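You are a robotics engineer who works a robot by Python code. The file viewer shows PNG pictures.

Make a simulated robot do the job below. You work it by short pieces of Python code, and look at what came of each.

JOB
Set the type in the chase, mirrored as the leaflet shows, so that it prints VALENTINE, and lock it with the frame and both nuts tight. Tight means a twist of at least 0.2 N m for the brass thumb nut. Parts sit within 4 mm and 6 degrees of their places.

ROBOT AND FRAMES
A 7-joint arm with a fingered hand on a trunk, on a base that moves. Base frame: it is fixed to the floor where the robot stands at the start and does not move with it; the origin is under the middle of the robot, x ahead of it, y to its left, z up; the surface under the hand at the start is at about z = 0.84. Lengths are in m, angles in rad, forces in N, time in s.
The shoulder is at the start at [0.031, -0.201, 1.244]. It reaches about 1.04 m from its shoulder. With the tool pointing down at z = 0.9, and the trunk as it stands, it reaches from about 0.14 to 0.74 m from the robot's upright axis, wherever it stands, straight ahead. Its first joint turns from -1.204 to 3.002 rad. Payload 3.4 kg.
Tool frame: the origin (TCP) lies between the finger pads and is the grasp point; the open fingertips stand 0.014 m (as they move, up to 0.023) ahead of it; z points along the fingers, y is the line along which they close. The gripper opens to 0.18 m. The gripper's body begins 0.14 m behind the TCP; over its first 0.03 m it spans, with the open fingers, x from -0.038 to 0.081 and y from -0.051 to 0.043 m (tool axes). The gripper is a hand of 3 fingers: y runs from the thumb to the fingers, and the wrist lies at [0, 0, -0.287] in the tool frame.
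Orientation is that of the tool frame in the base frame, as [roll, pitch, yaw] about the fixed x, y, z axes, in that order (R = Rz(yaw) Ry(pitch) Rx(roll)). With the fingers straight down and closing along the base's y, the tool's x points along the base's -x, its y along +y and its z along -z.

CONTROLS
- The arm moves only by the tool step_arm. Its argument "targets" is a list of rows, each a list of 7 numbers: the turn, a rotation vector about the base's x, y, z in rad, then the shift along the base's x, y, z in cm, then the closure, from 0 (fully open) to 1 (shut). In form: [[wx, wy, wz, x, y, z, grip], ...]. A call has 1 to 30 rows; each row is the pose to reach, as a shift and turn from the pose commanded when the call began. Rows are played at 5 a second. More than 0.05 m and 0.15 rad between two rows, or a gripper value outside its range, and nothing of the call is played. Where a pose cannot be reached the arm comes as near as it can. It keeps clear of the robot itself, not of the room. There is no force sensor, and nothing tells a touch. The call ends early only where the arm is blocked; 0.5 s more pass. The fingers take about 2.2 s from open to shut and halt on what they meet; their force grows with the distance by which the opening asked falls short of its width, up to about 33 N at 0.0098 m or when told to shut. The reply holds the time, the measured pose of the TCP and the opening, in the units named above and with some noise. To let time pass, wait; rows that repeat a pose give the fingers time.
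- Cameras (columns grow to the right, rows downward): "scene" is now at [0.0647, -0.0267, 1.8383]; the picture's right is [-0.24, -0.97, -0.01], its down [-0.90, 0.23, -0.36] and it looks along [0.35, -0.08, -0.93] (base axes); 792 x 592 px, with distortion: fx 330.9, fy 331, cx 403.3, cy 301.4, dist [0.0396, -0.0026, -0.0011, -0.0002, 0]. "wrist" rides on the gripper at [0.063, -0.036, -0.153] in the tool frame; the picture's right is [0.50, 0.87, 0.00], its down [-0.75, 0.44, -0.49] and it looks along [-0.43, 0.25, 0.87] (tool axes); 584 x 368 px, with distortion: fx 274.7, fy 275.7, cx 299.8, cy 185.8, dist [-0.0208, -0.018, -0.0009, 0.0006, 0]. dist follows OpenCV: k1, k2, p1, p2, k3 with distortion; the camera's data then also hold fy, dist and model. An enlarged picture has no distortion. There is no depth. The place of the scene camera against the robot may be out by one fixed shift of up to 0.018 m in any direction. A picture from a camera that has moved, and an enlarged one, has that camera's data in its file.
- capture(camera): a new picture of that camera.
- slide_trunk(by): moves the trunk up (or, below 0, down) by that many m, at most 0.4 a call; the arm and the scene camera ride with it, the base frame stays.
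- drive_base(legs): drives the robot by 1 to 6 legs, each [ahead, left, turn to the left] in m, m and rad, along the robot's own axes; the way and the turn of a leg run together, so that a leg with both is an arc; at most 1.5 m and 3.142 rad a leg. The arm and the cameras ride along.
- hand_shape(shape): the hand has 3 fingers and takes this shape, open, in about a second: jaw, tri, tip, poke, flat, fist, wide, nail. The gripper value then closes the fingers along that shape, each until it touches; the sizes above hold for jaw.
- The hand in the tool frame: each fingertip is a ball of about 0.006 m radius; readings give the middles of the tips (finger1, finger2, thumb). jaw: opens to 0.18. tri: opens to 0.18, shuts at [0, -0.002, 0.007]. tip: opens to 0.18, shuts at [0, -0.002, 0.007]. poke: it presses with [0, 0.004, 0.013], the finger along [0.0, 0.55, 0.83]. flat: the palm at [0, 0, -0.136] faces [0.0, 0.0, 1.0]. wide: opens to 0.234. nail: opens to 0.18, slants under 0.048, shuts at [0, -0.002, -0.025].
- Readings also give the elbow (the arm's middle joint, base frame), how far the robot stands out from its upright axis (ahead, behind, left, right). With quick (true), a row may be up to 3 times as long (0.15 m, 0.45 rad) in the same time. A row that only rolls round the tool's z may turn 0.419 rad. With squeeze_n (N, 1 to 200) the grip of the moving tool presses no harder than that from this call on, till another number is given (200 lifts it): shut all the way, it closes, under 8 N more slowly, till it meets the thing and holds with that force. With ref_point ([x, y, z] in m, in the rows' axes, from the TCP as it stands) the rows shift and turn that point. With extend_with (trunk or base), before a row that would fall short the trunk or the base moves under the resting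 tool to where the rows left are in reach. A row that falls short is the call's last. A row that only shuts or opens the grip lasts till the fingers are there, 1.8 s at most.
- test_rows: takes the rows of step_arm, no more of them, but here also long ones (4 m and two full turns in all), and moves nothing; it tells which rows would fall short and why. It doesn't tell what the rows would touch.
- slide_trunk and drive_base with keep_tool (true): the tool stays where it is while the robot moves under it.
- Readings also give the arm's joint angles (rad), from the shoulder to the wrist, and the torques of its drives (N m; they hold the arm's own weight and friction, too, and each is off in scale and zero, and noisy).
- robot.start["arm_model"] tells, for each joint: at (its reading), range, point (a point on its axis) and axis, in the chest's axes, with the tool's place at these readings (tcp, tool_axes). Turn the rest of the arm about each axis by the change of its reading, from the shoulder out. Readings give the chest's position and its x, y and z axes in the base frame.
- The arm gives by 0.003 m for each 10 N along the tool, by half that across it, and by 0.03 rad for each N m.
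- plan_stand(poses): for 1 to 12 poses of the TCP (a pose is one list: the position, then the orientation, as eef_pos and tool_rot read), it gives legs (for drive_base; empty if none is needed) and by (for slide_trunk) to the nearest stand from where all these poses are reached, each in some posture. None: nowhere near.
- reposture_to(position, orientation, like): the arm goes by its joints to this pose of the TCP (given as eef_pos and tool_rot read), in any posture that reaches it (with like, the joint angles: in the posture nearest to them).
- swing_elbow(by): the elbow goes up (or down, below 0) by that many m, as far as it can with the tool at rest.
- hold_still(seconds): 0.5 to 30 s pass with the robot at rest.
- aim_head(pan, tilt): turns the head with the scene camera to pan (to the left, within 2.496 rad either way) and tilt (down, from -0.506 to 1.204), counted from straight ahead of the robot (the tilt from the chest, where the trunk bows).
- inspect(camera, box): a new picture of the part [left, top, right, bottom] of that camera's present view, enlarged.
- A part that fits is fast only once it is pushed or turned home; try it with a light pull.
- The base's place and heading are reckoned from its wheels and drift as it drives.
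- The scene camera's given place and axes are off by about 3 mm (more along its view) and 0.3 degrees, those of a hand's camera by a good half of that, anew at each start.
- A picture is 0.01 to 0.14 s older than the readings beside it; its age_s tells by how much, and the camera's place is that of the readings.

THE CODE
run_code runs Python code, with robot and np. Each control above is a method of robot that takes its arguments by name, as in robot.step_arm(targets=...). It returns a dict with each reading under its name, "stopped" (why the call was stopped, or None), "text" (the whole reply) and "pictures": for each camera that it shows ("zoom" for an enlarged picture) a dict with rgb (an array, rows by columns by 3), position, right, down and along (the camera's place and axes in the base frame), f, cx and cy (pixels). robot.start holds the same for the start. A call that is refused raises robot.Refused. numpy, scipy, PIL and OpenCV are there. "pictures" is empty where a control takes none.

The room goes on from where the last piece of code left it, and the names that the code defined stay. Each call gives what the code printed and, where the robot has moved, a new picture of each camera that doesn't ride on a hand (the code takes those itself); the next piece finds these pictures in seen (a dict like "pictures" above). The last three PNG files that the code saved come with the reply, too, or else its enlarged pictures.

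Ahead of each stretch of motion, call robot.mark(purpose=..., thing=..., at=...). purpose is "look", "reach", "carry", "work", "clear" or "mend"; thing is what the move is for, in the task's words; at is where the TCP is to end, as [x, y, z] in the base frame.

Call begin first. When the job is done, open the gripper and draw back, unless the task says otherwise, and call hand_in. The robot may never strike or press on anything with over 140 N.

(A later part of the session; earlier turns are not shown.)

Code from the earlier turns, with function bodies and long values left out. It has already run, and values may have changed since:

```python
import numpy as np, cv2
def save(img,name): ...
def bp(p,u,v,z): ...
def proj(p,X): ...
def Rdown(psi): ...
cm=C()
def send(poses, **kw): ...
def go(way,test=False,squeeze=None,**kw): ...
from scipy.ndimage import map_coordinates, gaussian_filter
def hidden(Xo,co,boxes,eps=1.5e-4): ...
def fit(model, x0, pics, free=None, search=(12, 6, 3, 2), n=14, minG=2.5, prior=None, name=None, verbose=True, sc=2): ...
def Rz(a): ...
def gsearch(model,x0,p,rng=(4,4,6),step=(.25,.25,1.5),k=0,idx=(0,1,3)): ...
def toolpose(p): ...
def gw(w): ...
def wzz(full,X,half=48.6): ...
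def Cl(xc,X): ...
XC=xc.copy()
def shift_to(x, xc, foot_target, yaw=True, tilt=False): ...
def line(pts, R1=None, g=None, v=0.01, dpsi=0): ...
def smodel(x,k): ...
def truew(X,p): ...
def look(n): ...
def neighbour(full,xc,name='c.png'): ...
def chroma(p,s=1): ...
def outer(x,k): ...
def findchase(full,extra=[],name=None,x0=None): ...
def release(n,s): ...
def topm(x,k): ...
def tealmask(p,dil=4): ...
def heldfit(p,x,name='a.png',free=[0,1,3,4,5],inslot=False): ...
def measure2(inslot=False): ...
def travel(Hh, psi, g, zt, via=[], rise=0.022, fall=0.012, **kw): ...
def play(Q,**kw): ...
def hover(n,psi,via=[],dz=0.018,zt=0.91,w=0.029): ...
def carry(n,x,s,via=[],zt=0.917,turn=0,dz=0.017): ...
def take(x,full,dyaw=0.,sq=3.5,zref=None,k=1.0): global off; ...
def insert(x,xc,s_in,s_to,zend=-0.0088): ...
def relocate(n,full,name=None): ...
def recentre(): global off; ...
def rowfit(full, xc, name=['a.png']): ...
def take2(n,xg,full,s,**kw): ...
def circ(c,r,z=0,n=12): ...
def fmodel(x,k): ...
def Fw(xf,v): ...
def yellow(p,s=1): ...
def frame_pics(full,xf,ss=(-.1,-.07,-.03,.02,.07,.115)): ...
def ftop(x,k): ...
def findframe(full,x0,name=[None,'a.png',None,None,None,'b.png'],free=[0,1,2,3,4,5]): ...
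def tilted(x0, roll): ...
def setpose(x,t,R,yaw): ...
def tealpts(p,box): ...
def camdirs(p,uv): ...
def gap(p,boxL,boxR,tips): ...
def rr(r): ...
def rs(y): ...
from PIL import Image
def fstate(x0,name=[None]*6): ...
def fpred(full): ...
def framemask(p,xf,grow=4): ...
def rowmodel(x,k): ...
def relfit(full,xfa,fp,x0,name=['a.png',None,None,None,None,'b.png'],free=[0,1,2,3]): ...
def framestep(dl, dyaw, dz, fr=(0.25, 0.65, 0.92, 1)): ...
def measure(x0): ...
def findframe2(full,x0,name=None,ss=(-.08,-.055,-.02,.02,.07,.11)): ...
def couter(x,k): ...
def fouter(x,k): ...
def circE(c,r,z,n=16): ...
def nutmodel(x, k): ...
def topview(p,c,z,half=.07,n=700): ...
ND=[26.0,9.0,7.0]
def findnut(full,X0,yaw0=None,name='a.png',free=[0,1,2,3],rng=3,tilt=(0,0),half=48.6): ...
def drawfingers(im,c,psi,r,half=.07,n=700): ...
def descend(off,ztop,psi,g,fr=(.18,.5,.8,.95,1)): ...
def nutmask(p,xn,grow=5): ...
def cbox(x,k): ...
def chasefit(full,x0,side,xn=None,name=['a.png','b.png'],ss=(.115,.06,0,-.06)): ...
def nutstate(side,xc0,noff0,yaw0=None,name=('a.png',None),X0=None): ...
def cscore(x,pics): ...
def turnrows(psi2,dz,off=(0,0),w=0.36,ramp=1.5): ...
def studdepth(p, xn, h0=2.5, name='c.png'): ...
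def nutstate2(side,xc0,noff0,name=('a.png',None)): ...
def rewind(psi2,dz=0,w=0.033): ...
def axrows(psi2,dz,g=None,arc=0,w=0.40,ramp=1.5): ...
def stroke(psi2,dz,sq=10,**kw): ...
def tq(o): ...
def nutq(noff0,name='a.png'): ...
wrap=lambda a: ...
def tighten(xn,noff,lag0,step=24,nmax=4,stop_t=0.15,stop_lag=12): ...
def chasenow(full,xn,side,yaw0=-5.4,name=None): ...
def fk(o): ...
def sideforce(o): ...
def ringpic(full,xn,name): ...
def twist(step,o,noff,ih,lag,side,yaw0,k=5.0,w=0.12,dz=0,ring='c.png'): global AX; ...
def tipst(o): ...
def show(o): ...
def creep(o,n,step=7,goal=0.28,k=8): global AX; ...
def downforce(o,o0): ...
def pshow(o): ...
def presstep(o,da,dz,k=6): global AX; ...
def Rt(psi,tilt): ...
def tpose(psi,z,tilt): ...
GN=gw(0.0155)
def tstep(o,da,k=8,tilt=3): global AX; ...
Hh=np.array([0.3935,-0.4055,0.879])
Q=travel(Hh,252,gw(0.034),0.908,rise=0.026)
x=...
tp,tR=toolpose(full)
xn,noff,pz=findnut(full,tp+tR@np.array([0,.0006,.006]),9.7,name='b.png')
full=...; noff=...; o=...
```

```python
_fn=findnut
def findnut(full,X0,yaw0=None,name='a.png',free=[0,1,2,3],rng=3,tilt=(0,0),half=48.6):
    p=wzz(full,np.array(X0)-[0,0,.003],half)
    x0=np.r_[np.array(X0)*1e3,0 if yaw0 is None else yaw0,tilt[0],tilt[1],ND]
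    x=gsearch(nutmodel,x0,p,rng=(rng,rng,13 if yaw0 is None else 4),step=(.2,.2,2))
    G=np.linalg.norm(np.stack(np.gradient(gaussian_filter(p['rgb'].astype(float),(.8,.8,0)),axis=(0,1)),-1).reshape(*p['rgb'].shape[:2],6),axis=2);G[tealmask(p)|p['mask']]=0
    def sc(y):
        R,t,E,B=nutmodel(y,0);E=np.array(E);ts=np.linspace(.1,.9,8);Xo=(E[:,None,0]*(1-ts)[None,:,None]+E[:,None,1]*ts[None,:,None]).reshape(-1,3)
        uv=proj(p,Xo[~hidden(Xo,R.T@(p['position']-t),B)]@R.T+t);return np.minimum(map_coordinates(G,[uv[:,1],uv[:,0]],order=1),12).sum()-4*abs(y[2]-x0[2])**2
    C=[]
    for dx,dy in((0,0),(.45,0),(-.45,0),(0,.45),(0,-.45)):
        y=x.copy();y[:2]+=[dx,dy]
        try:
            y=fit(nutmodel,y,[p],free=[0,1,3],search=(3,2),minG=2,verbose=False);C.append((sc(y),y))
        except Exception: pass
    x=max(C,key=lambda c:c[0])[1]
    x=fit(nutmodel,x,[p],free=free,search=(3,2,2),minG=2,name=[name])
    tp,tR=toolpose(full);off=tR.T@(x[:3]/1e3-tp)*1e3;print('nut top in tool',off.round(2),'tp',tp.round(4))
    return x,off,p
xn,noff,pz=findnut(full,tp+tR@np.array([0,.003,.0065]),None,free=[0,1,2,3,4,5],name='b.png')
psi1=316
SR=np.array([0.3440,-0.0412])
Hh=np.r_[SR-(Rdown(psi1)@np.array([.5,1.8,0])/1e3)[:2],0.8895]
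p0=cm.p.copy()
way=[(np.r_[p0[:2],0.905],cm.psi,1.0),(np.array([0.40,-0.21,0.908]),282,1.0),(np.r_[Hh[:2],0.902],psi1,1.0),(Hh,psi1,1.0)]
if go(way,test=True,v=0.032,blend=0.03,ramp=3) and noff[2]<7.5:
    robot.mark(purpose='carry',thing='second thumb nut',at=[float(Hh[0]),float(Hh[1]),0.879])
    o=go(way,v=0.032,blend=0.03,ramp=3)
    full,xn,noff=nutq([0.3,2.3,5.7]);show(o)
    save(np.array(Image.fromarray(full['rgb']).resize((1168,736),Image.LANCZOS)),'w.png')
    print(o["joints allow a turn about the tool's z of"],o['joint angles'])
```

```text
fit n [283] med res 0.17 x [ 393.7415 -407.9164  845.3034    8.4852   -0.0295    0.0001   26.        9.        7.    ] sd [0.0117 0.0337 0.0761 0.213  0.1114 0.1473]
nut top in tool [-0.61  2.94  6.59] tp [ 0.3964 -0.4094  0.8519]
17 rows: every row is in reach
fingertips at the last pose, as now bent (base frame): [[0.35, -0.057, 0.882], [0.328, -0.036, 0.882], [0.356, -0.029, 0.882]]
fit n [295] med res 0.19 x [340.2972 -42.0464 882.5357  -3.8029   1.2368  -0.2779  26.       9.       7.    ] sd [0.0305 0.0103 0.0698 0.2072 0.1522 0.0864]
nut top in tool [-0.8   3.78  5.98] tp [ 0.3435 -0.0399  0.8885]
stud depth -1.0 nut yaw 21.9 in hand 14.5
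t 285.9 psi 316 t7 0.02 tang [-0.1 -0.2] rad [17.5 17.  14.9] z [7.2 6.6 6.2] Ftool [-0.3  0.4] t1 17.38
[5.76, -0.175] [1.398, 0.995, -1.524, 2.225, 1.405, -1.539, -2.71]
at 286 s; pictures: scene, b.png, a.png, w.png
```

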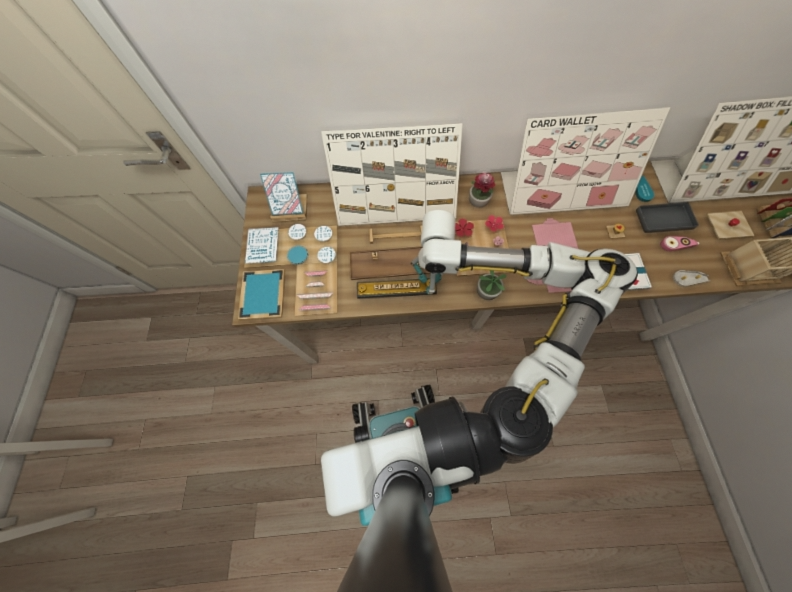

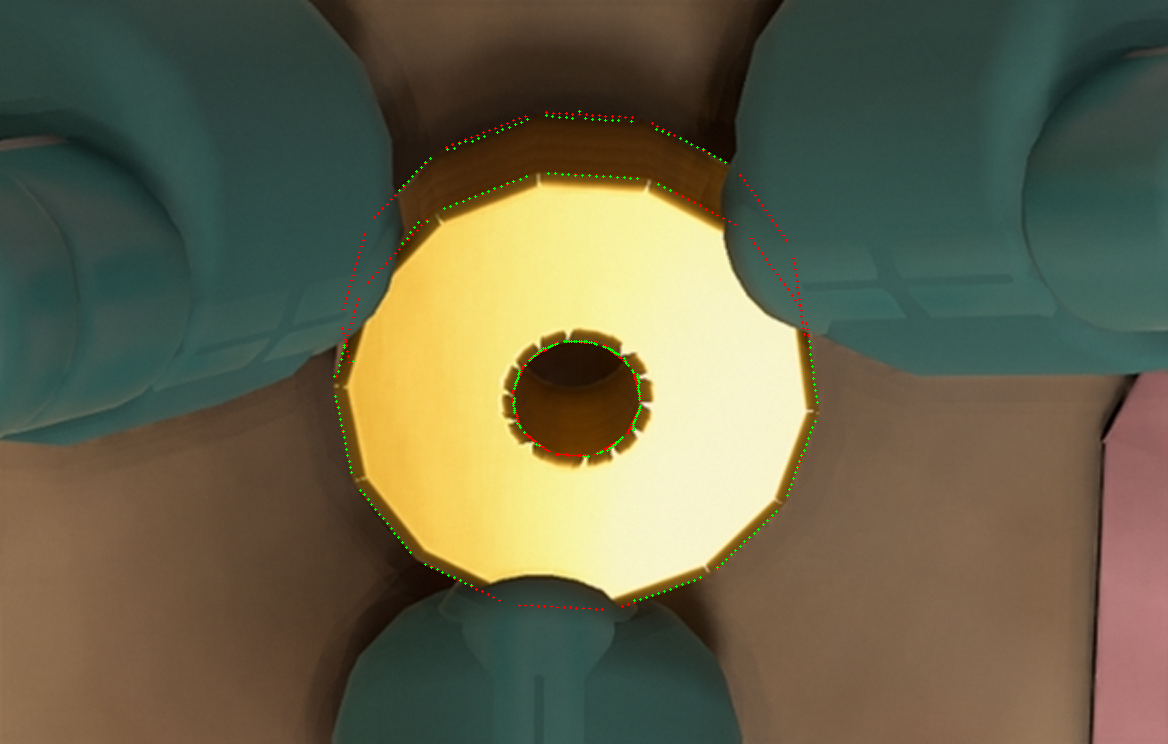

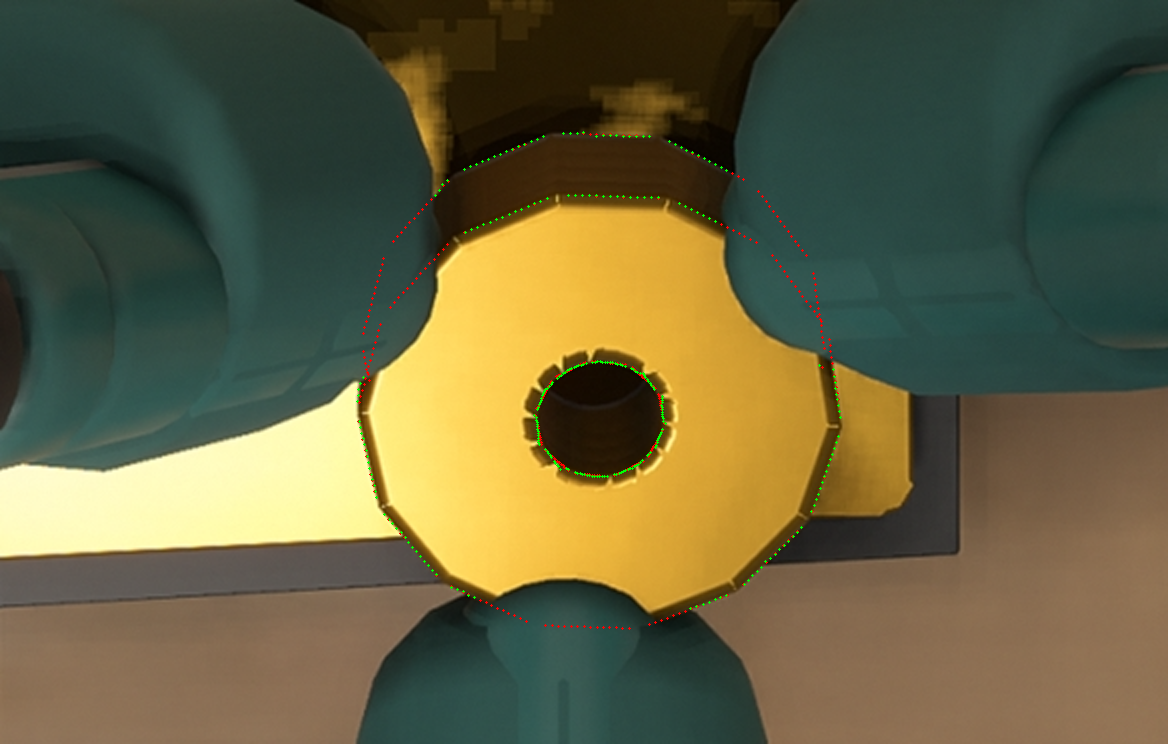

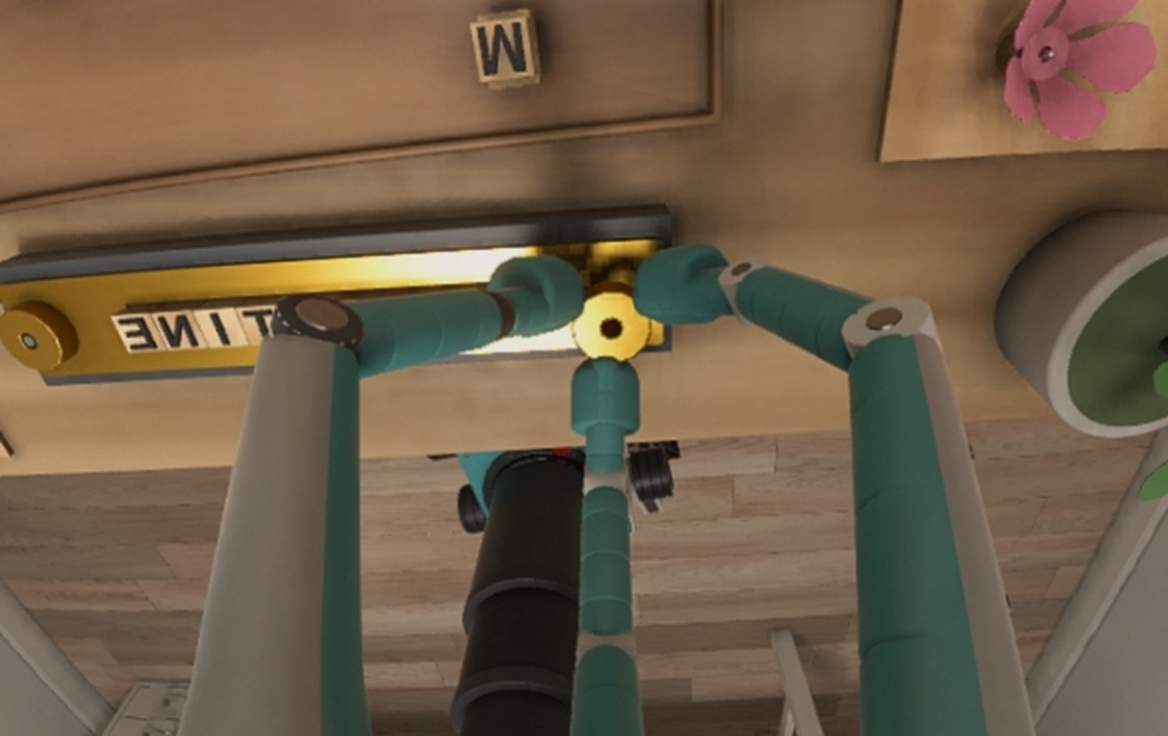

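```python
tp,tR=toolpose(full)
pz=wzz(full,tp+tR@np.array([0.3,2.3,5.7])/1e3-[0,0,.003])
best=None
x=XC.copy();x[3]=-10.3;x[4:6]=0;x[2]=857
cn=bp(pz,958/2,553/2,0.857);x[:2]=cn[:2]*1e3-(Rz(-10.3)@np.array([-25.585,-128.585,0]))[:2]
pics,_=chasefit(full,x,-1,xn)
for z in(855.5,857,858.5):
    y=x.copy();cn=bp(pz,958/2,553/2,z/1e3);y[2]=z;y[:2]=cn[:2]*1e3-(Rz(-10.3)@np.array([-25.585,-128.585,0]))[:2]
    y=fit(cbox,y,pics,free=[0,1,2,3],search=(5,3,2),minG=1.5);s=cscore(y,pics);print(s,(Cl(y,xn[:3]/1e3)*1e3).round(2))
    if best is None or s>best[0]: best=(s,y)
xc=fit(cbox,best[1],pics,free=[0,1,2,3],search=(2,),minG=1.5,name=['a.png','b.png'])
rel=Cl(xc,xn[:3]/1e3)*1e3;print(rel)
```

```text
fit n [78, 81, 80, 123] med res 0.12 x [362.6584  62.301  857.8783 -10.4388   0.       0.     257.1703  51.1698 144.6181  20.2434   1.4263] sd [0.0173 0.0291 0.0455 0.0058]
3485.522963789711 [  -3.08 -106.67   24.66]
fit n [78, 82, 80, 123] med res 0.10 x [362.6525  62.2944 857.8673 -10.4389   0.       0.     257.1703  51.1698 144.6181  20.2434   1.4263] sd [0.0158 0.0323 0.0421 0.0057]
3480.4380177283815 [  -3.08 -106.66   24.67]
fit n [78, 82, 80, 122] med res 0.10 x [362.6582  62.2981 857.8816 -10.4394   0.       0.     257.1703  51.1698 144.6181  20.2434   1.4263] sd [0.0173 0.0338 0.0455 0.0058]
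3485.5228686687824 [  -3.08 -106.67   24.65]
fit n [78, 81, 80, 123] med res 0.10 x [362.6535  62.2989 857.8668 -10.4385   0.       0.     257.1703  51.1698 144.6181  20.2434   1.4263] sd [0.0159 0.0291 0.0424 0.0058]
[  -3.0811 -106.6689   24.6689]
at 286 s; pictures: a.png, b.png
```

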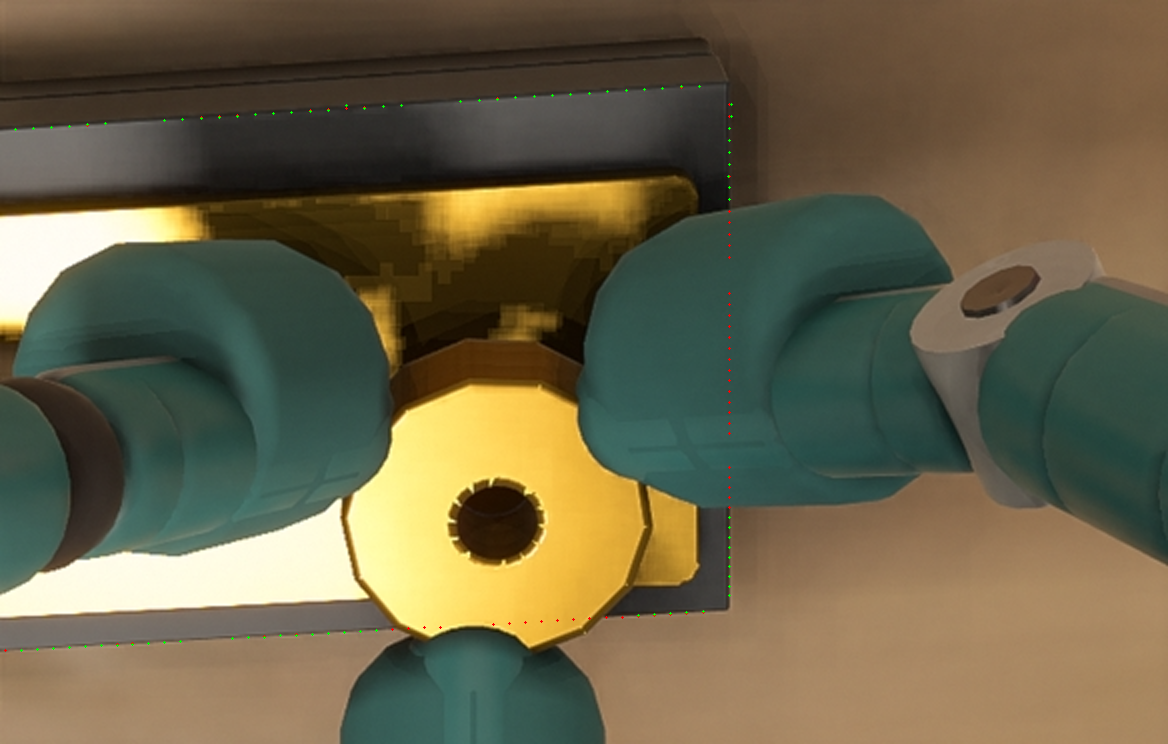

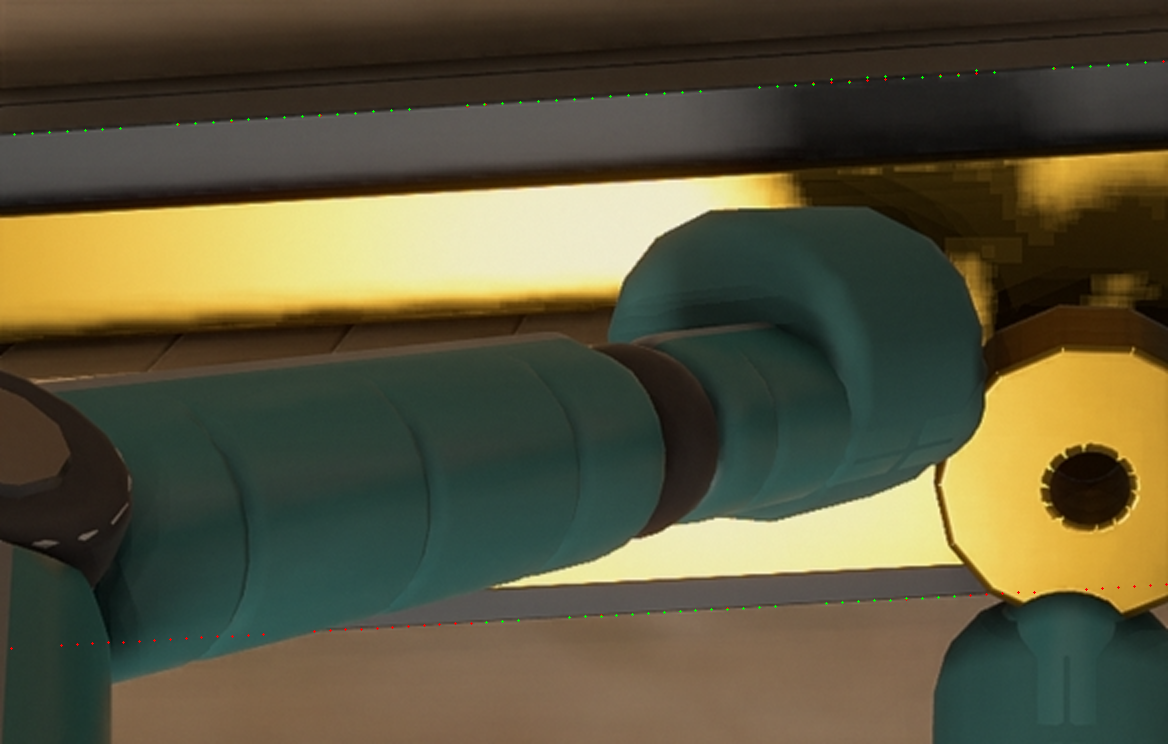

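```python
d=Rz(xc[3])@np.array([-0.4-rel[0],-109.7-rel[1],0])/1e3;p0=cm.p.copy()
o=send([(p0+d*a+[0,0,-b/1e3],cm.R,1.0) for a,b in((.35,.2),(.85,.9),(1,2.2),(1,4.2),(1,6),(1,6.8))])
def nutrel(noff0,xc0,side=-1,name='a.png'):
    full,xn,noff=nutq(noff0,name)
    pics,_=chasefit(full,xc0,side,xn);best=None
    for dz in(-1.5,0,1.5):
        y=xc0.copy();y[2]+=dz
        y=gsearch(cbox,y,pics[0],rng=(2.5,2.5,.01),step=(.15,.15,1))
        y=fit(cbox,y,pics,free=[0,1,2,3],search=(5,3,2),minG=1.5,verbose=False);s=cscore(y,pics)
        if best is None or s>best[0]: best=(s,y)
    rel=Cl(best[1],xn[:3]/1e3)*1e3;print('nut in chase',rel.round(2),'tilt',xn[4:6].round(2),'chase',best[1][:4])
    return full,xn,noff,best[1],rel
full,xn,noff,xc,rel=nutrel(noff,xc);show(o);
```

```text
fit n [279] med res 0.16 x [343.0797 -46.1089 876.671   -5.0448   1.1403  -0.0979  26.       9.       7.    ] sd [0.0287 0.0109 0.0675 0.2019 0.1584 0.0818]
nut top in tool [-0.88  3.79  5.65] tp [ 0.3464 -0.044   0.8823]
stud depth 2.9 nut yaw 20.7 in hand 13.2
nut in chase [  -0.03 -109.77   18.38] tilt [ 1.14 -0.1 ] chase [362.9688  61.8446 858.2921 -10.425 ]
t 288.0 psi 316 t7 -0.05 tang [ 1.2 -0.6] rad [16.7 17.6 14.9] z [7.4 7.3 6.2] Ftool [-0.1 -0.8] t1 16.02
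at 288 s; pictures: scene, a.png
```

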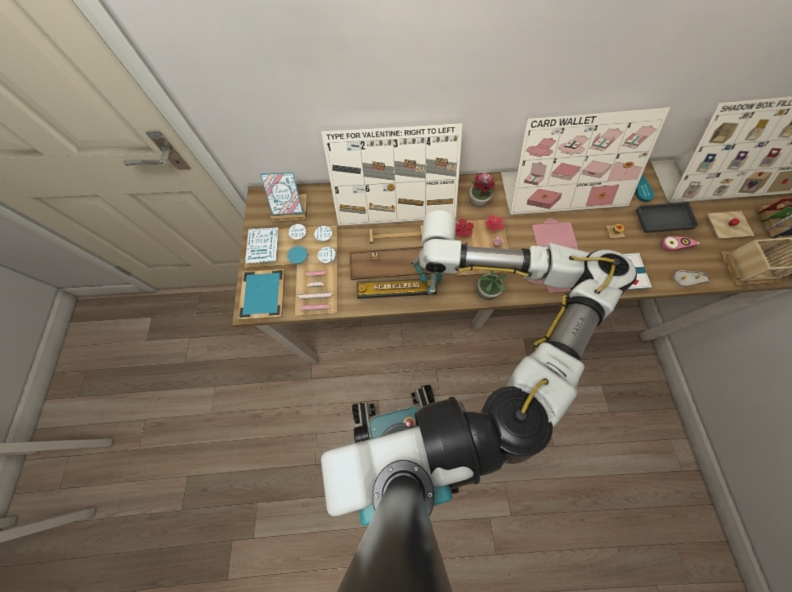

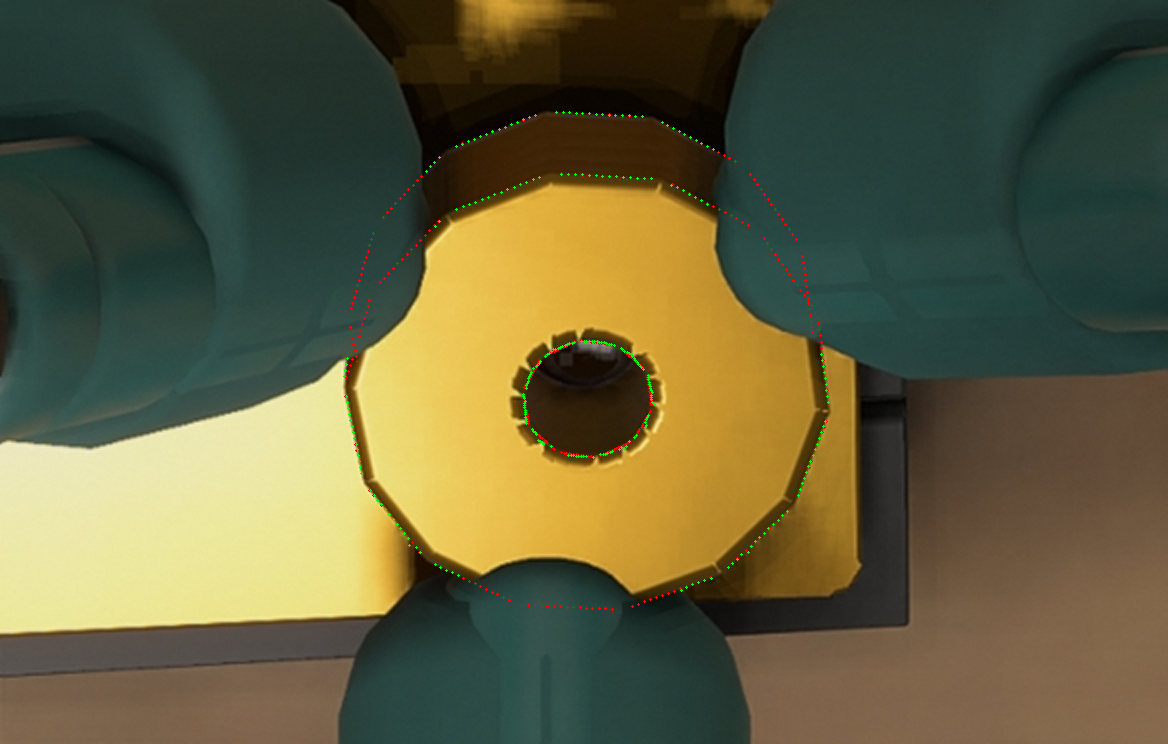

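```python
d=Rz(xc[3])@np.array([-0.35,0,0])/1e3;p0=cm.p.copy()
o=send([(p0+d*min(1,2*f)+[0,0,-.0037*f],cm.R,1.0) for f in(.25,.6,.88,1)])
full,xn,noff,xc,rel=nutrel(noff,xc);show(o);print(cm.p)
```

```text
fit n [275] med res 0.12 x [341.4323 -46.7789 870.7656  -5.2871   0.0855  -0.0585  26.       9.       7.    ] sd [0.028  0.0092 0.0654 0.1953 0.1441 0.0807]
nut top in tool [-1.26  3.82  5.71] tp [ 0.345  -0.0449  0.8765]
stud depth 3.65 nut yaw 20.4 in hand 13.0
nut in chase [  -0.72 -109.83   14.25] tilt [ 0.09 -0.06] chase [361.8525  61.1352 856.5161 -10.3409]
t 288.9 psi 316 t7 0.02 tang [ 1.2 -0.6] rad [16.7 17.6 14.9] z [7.4 7.3 6.2] Ftool [ 1.3 -0.8] t1 16.57
[ 0.3466 -0.043   0.879 ]
at 289 s; pictures: scene, a.png
```

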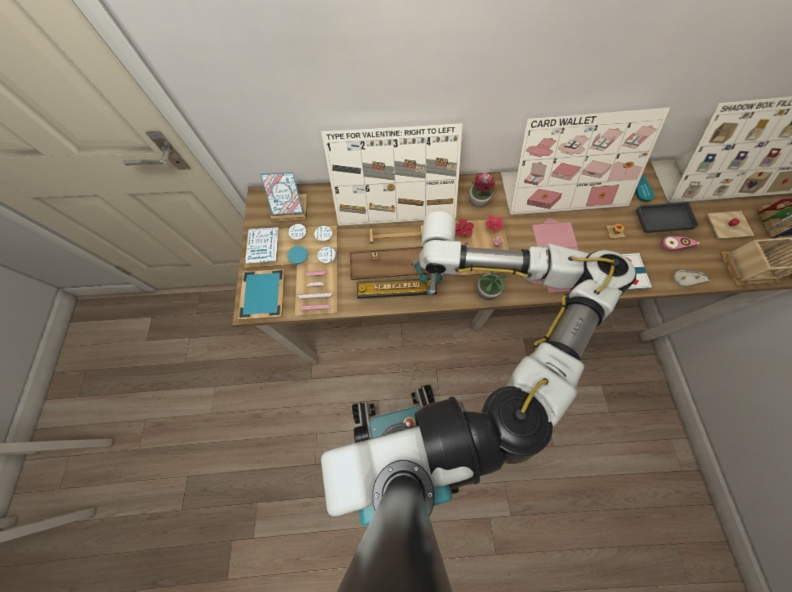

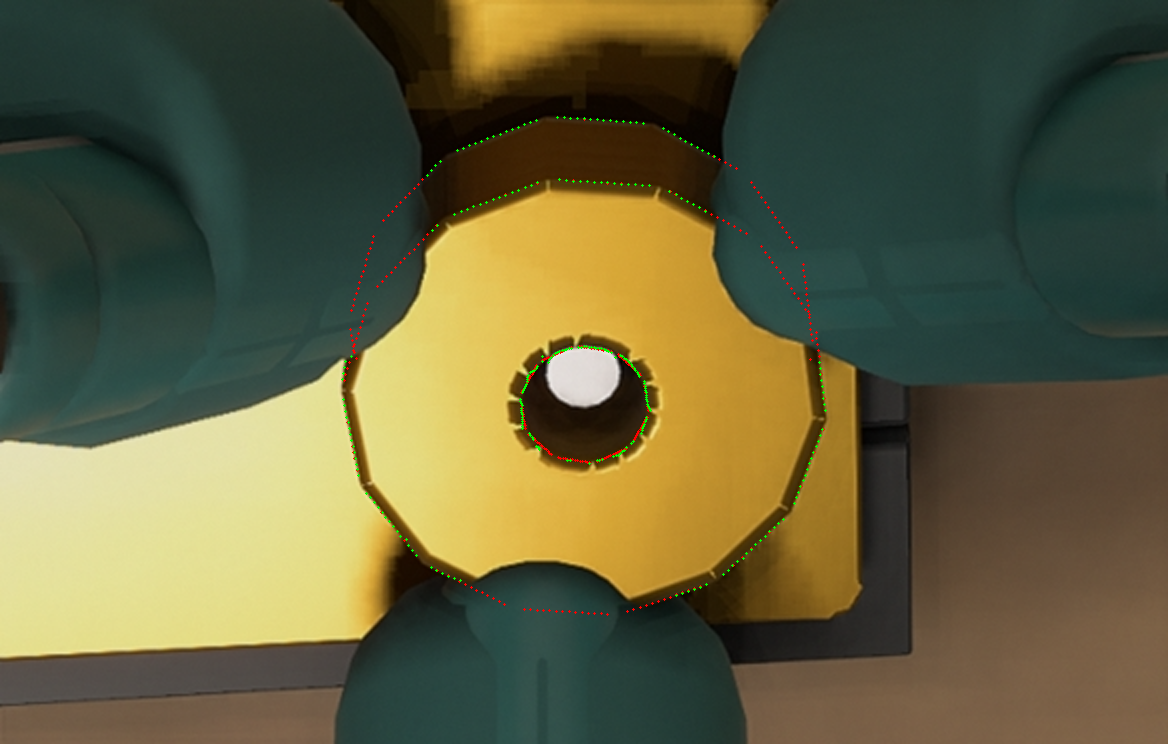

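```python
B7=np.array([-1.2,0.4])
ECC=np.r_[noff[:2]-B7,0]/1e3
AX=cm.p[:2]+(cm.R@ECC)[:2]-sideforce(o)/3/1e3
robot.mark(purpose='work',thing='second thumb nut',at=[float(AX[0]),float(AX[1]),0.8755])
Q=axrows(-15,-0.92,w=0.36)
t=robot.test_rows(targets=[[0,0,float(np.radians(q[3]-cm.psi))]+[float(v) for v in (q[:3]-cm.p)*100]+[1.0] for q in Q])['text'];print(t[:200])
if 'every row is in reach' in t:
    o=play(Q);show(o);print(o['joint angles'])
    full,xn,noff=nutq(noff)
    TOT2=331
```

```text
every row is in reach
fingertips at the last pose, as now bent (base frame): [[0.356, -0.055, 0.871], [0.328, -0.047, 0.871], [0.349, -0.029, 0.872]]
t 293.1 psi -15 t7 0.01 tang [1.2 0.6] rad [16.7 17.6 14.9] z [7.4 5.6 6.2] Ftool [-2.1 -0. ] t1 15.17
[1.091, 0.956, -1.199, 2.215, 1.3, -1.696, 3.019]
fit n [248] med res 0.14 x [343.8788 -46.845  870.7289   1.4304  -0.0065  -0.047   26.       9.       7.    ] sd [0.0295 0.0116 0.0717 0.2136 0.1526 0.0944]
nut top in tool [-1.49  3.63  5.52] tp [ 0.3463 -0.0437  0.8762]
stud depth 2.85 nut yaw 1.4 in hand 16.4
at 293 s; pictures: scene, a.png
```

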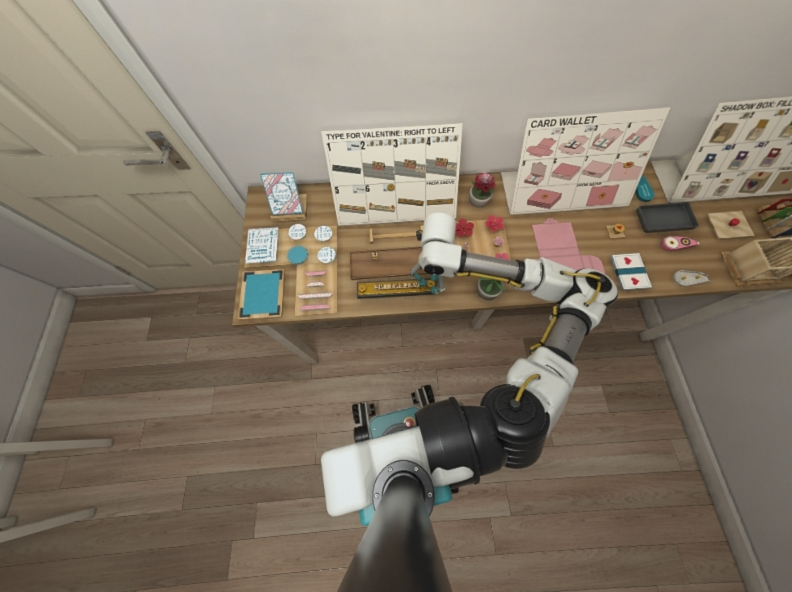

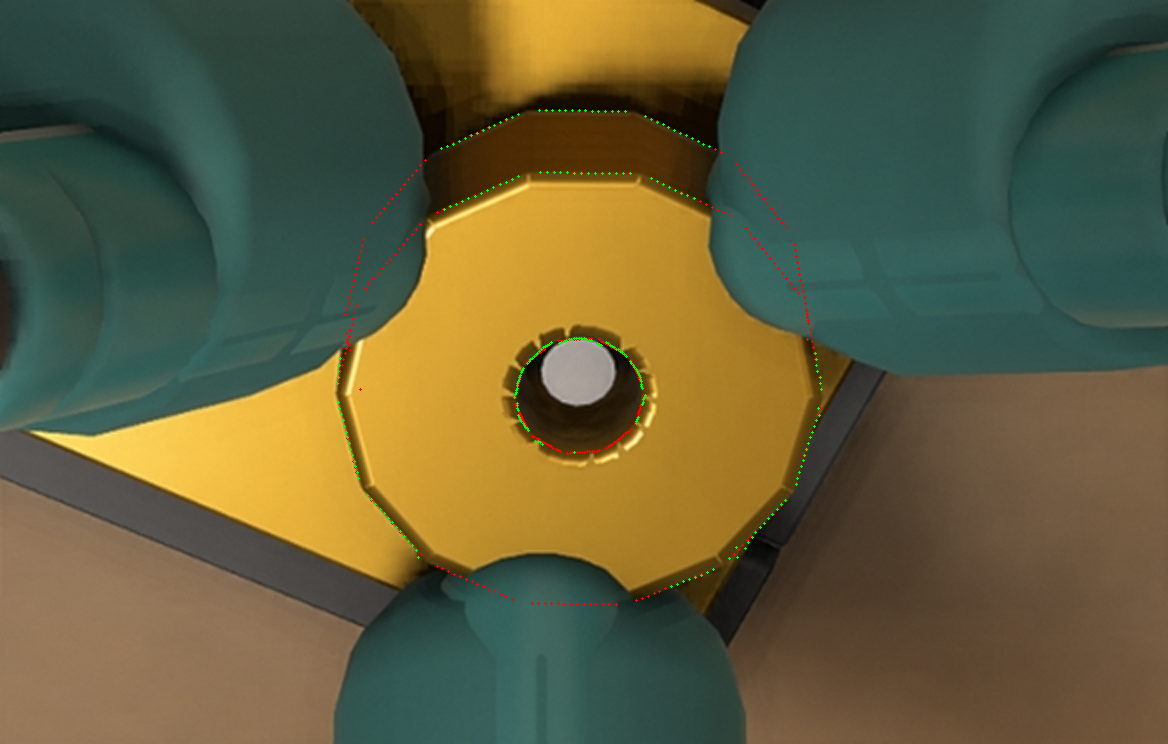

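```python
def rewind2(psi2,dz=0,w0=0.0295,w=0.034):
    Q=axrows(psi2,dz,g=gw(w),arc=5)
    return play(np.r_[[np.r_[cm.p,cm.psi,gw(w0)]],Q])
def regrip_stroke(noff,psi2,dz,ztop,sq=9,tgt=(0,0.9),w=0.40):
    global AX
    d=cm.R@np.array([noff[0]-tgt[0],noff[1]-tgt[1],0])/1e3;AX=AX+d[:2]
    p=cm.p+d+[0,0,-(noff[2]-ztop)/1e3];p0=cm.p.copy();g0=cm.g
    cm.p=p;cm.g=GN;Q=axrows(psi2,dz,w=w);cm.p=p0;cm.g=g0
    return play(np.r_[[np.r_[p,cm.psi,gw(0.030)],np.r_[p,cm.psi,GN]],Q],squeeze_n=sq)
AX=AX-sideforce(o)/6/1e3;ECC=np.array([1.2,0.5,0])/1e3
o=rewind2(320,0)
full,xn,noff=nutq([0,1,5.6],'b.png');show(o);print(o['joint angles'][6])
if np.hypot(noff[0],noff[1]-.9)<3:
    o=regrip_stroke(noff,-12,-0.9,5.2);show(o);print(o['joint angles'][6])
    full,xn,noff=nutq([0,1.3,5]);TOT2+=332
```

```text
fit n [403] med res 0.19 x [343.7623 -47.1008 870.7289   1.5421   0.0296   0.0238  26.       9.       7.    ] sd [0.0233 0.0077 0.0542 0.1629 0.0834 0.07  ]
nut top in tool [-0.38  1.2   5.31] tp [ 0.3449 -0.0464  0.876 ]
stud depth 2.9 nut yaw 1.5 in hand 15.8
t 297.9 psi 320 t7 -0.08 tang [ 0.1 -0.8] rad [23.4 23.4 23.9] z [7.2 6.6 7.2] Ftool [-0.  -0.1] t1 16.27
-2.796
t 303.0 psi -12 t7 -0.03 tang [-0.5  0.2] rad [17.4 16.3 17.2] z [6.8 5.5 6.4] Ftool [ 0.3 -0.6] t1 17.26
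2.967
fit n [277] med res 0.13 x [342.643  -47.7478 869.6414   6.8502  -0.0786   0.1712  26.       9.       7.    ] sd [0.0269 0.0112 0.0671 0.2064 0.1407 0.0846]
nut top in tool [0.19 0.31 5.11] tp [ 0.3425 -0.0474  0.8747]
stud depth 2.15 nut yaw 6.9 in hand 18.9
at 303 s; pictures: scene, b.png, a.png
```

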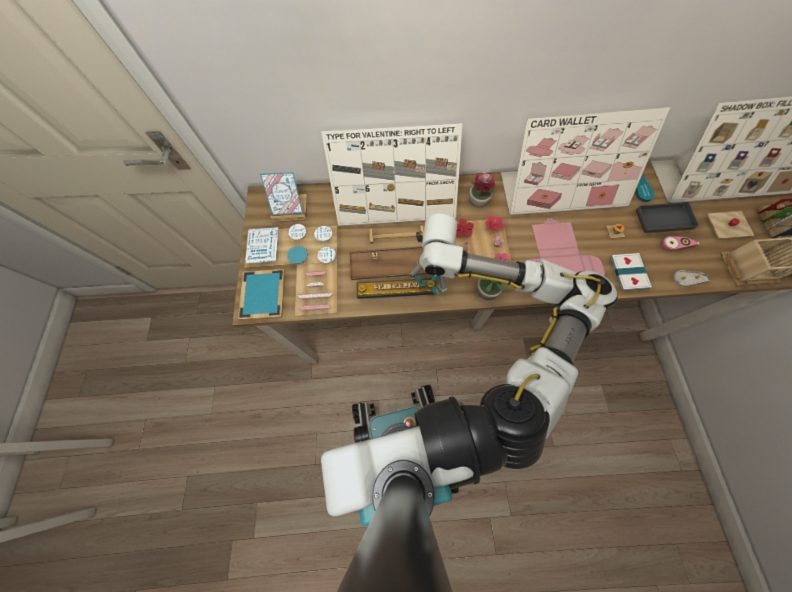

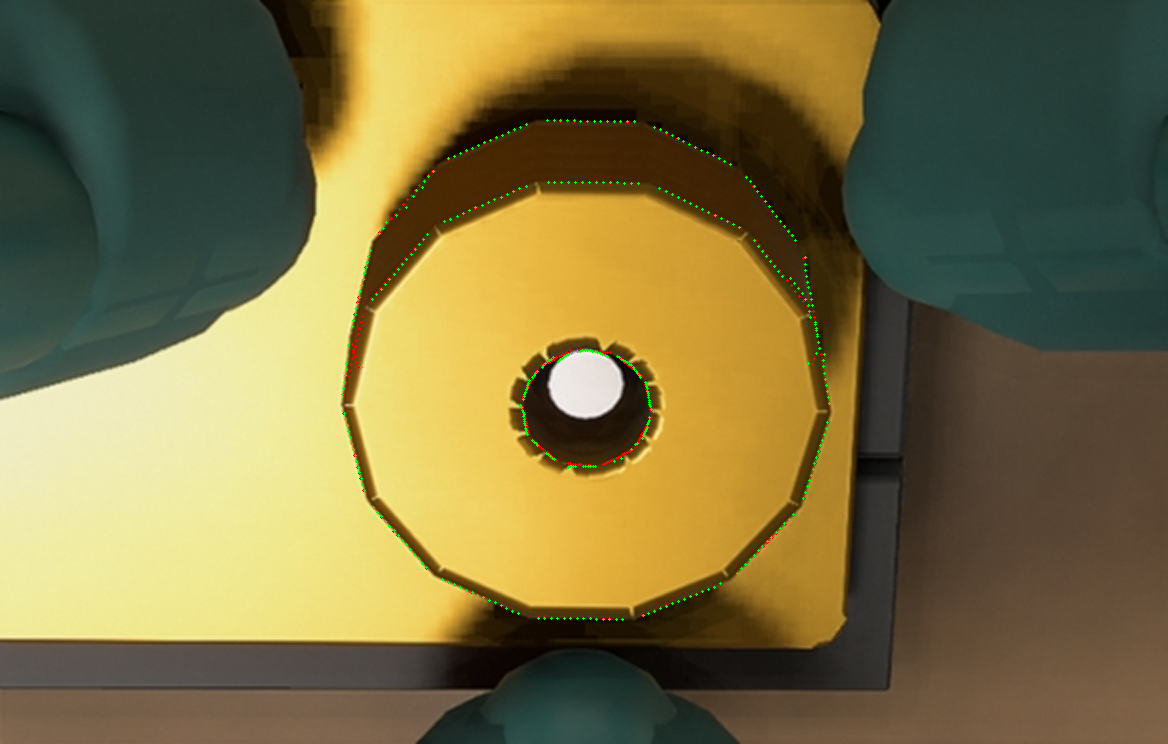

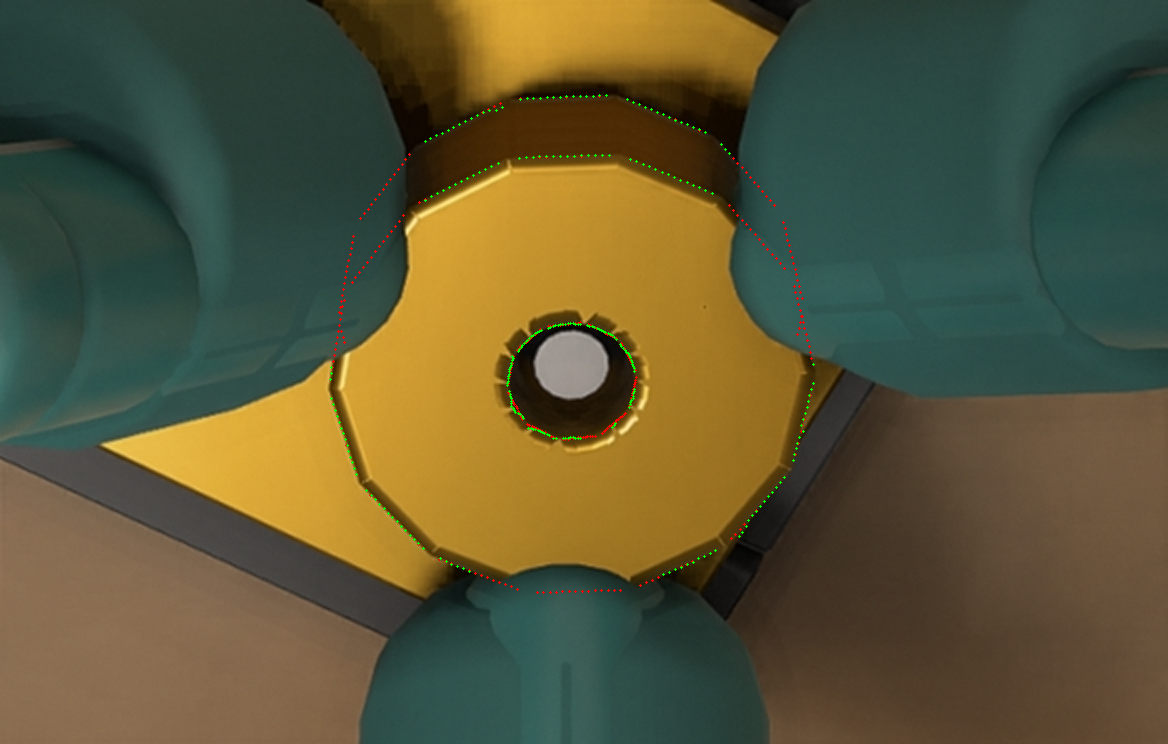

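```python
o=rewind2(322,0.3)
full,xn,noff=nutq([0,1,5.5],None);show(o)
assert np.hypot(noff[0],noff[1]-.9)<3
o=regrip_stroke(noff,-12,-0.85,5.5);show(o)
full,xn,noff=nutq([0,0.7,5.3],'b.png');TOT2+=334
assert np.hypot(noff[0],noff[1]-.9)<3.5
o=rewind2(322,0.6)
full,xn,noff=nutq([0,1,6]);show(o);print(cm.p)
```

```text
fit n [431] med res 0.16 x [343.0238 -47.3754 869.4071   6.9246  -0.1019   0.0448  26.       9.       7.    ] sd [0.0221 0.0072 0.0519 0.154  0.0837 0.0652]
nut top in tool [0.53 1.19 6.68] tp [ 0.3434 -0.0461  0.8761]
stud depth 2.15 nut yaw 6.9 in hand 19.2
t 307.3 psi 322 t7 -0.07 tang [-1.  -0.2] rad [21.9 23.5 22.5] z [7.4 7.2 7.1] Ftool [-0.  -0.2] t1 16.18
t 312.2 psi -12 t7 0.03 tang [ 0.2 -0.1] rad [16.4 15.3 16.6] z [7.1 7.4 7. ] Ftool [-2.5 -1.5] t1 14.97
fit n [292] med res 0.19 x [343.6597 -47.7355 869.267   12.4511  -0.0877  -0.0082  26.       9.       7.    ] sd [0.0301 0.0119 0.0755 0.214  0.1388 0.0886]
nut top in tool [-0.11 -0.11  5.57] tp [ 0.3437 -0.0478  0.8748]
stud depth 1.25 nut yaw 12.5 in hand 24.5
fit n [421] med res 0.18 x [343.0653 -45.9038 867.9237  12.282    0.2646   0.1736  26.       9.       7.    ] sd [0.0255 0.007  0.0584 0.1674 0.0988 0.0739]
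nut top in tool [-0.34  0.74  6.54] tp [ 0.3438 -0.0455  0.8745]
stud depth 1.25 nut yaw 12.3 in hand 24.6
t 316.8 psi 322 t7 -0.07 tang [0.3 0.4] rad [23.4 22.6 22.7] z [7.7 6.5 8. ] Ftool [-0.1 -0.1] t1 17.05
[ 0.3432 -0.0448  0.8759]
at 317 s; pictures: scene, b.png, a.png
```

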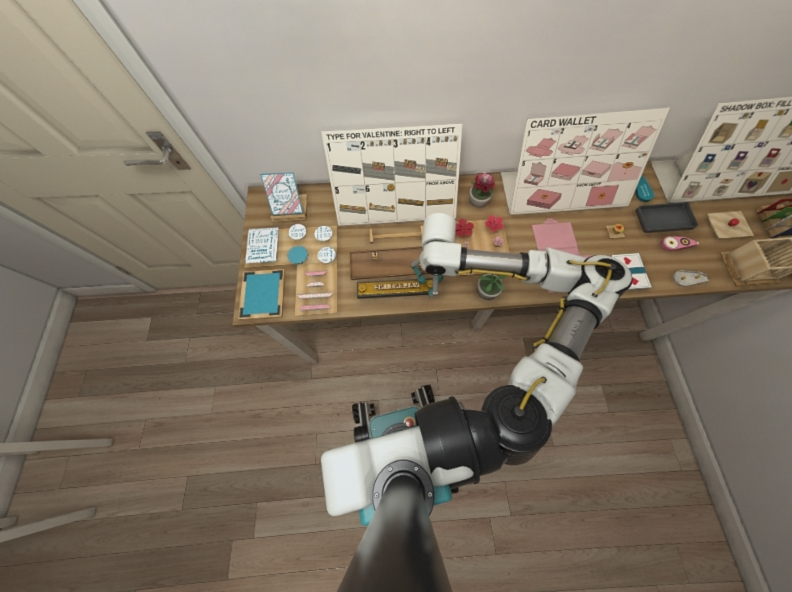

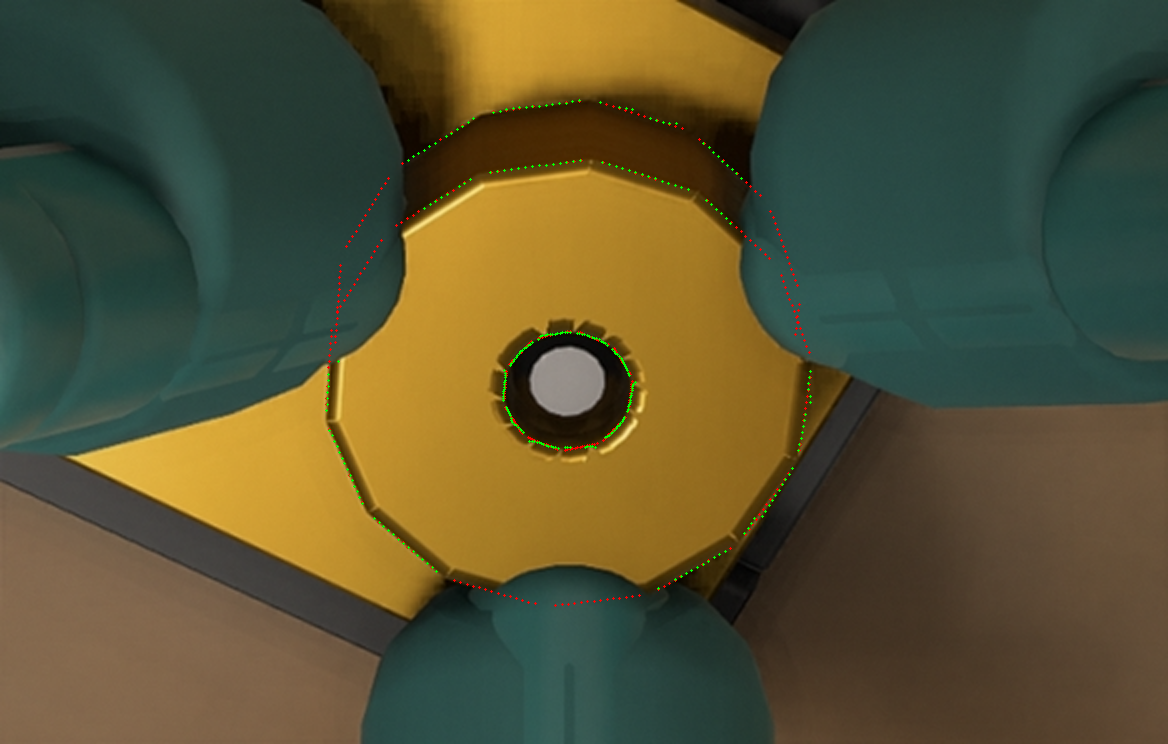

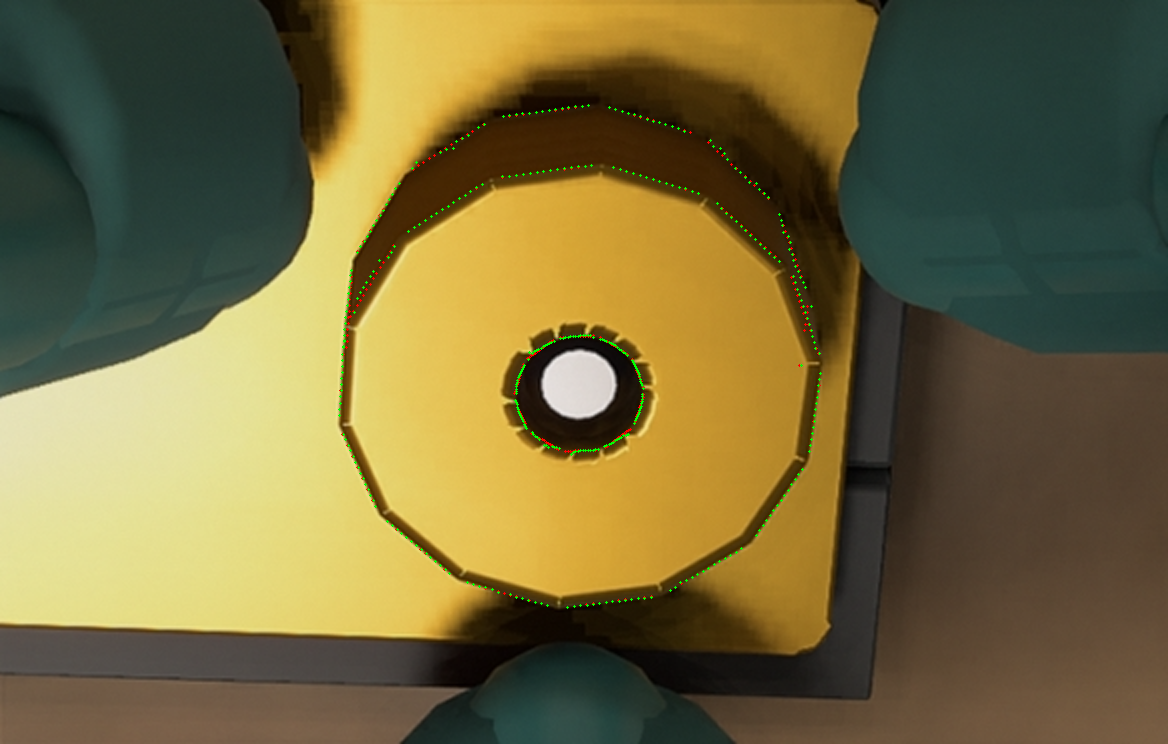

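```python
o=regrip_stroke(noff,-12,-0.7,5.9,sq=11);show(o)
full,xn,noff=nutq([0,0.7,5.8]);TOT2+=334
cy=chasenow(full,xn,-1,-9,None);print(cy,TOT2,cm.p)
```

```text
t 321.7 psi -12 t7 0.08 tang [ 8.  -3.9] rad [12.  11.6 17.6] z [4.6 5.4 5.9] Ftool [ 0.6 -4.1] t1 15.62
fit n [284] med res 0.15 x [342.8147 -47.3242 867.552   -0.272   -0.0279   0.1855  26.       9.       7.    ] sd [0.0288 0.0109 0.0738 0.2046 0.1328 0.0786]
nut top in tool [ 1.41 -2.11  5.57] tp [ 0.341  -0.0491  0.8731]
stud depth 0.45 nut yaw 25.4 in hand 11.7
-10.25828055764723 1331 [ 0.3426 -0.0448  0.8746]
at 322 s; pictures: scene, a.png
```

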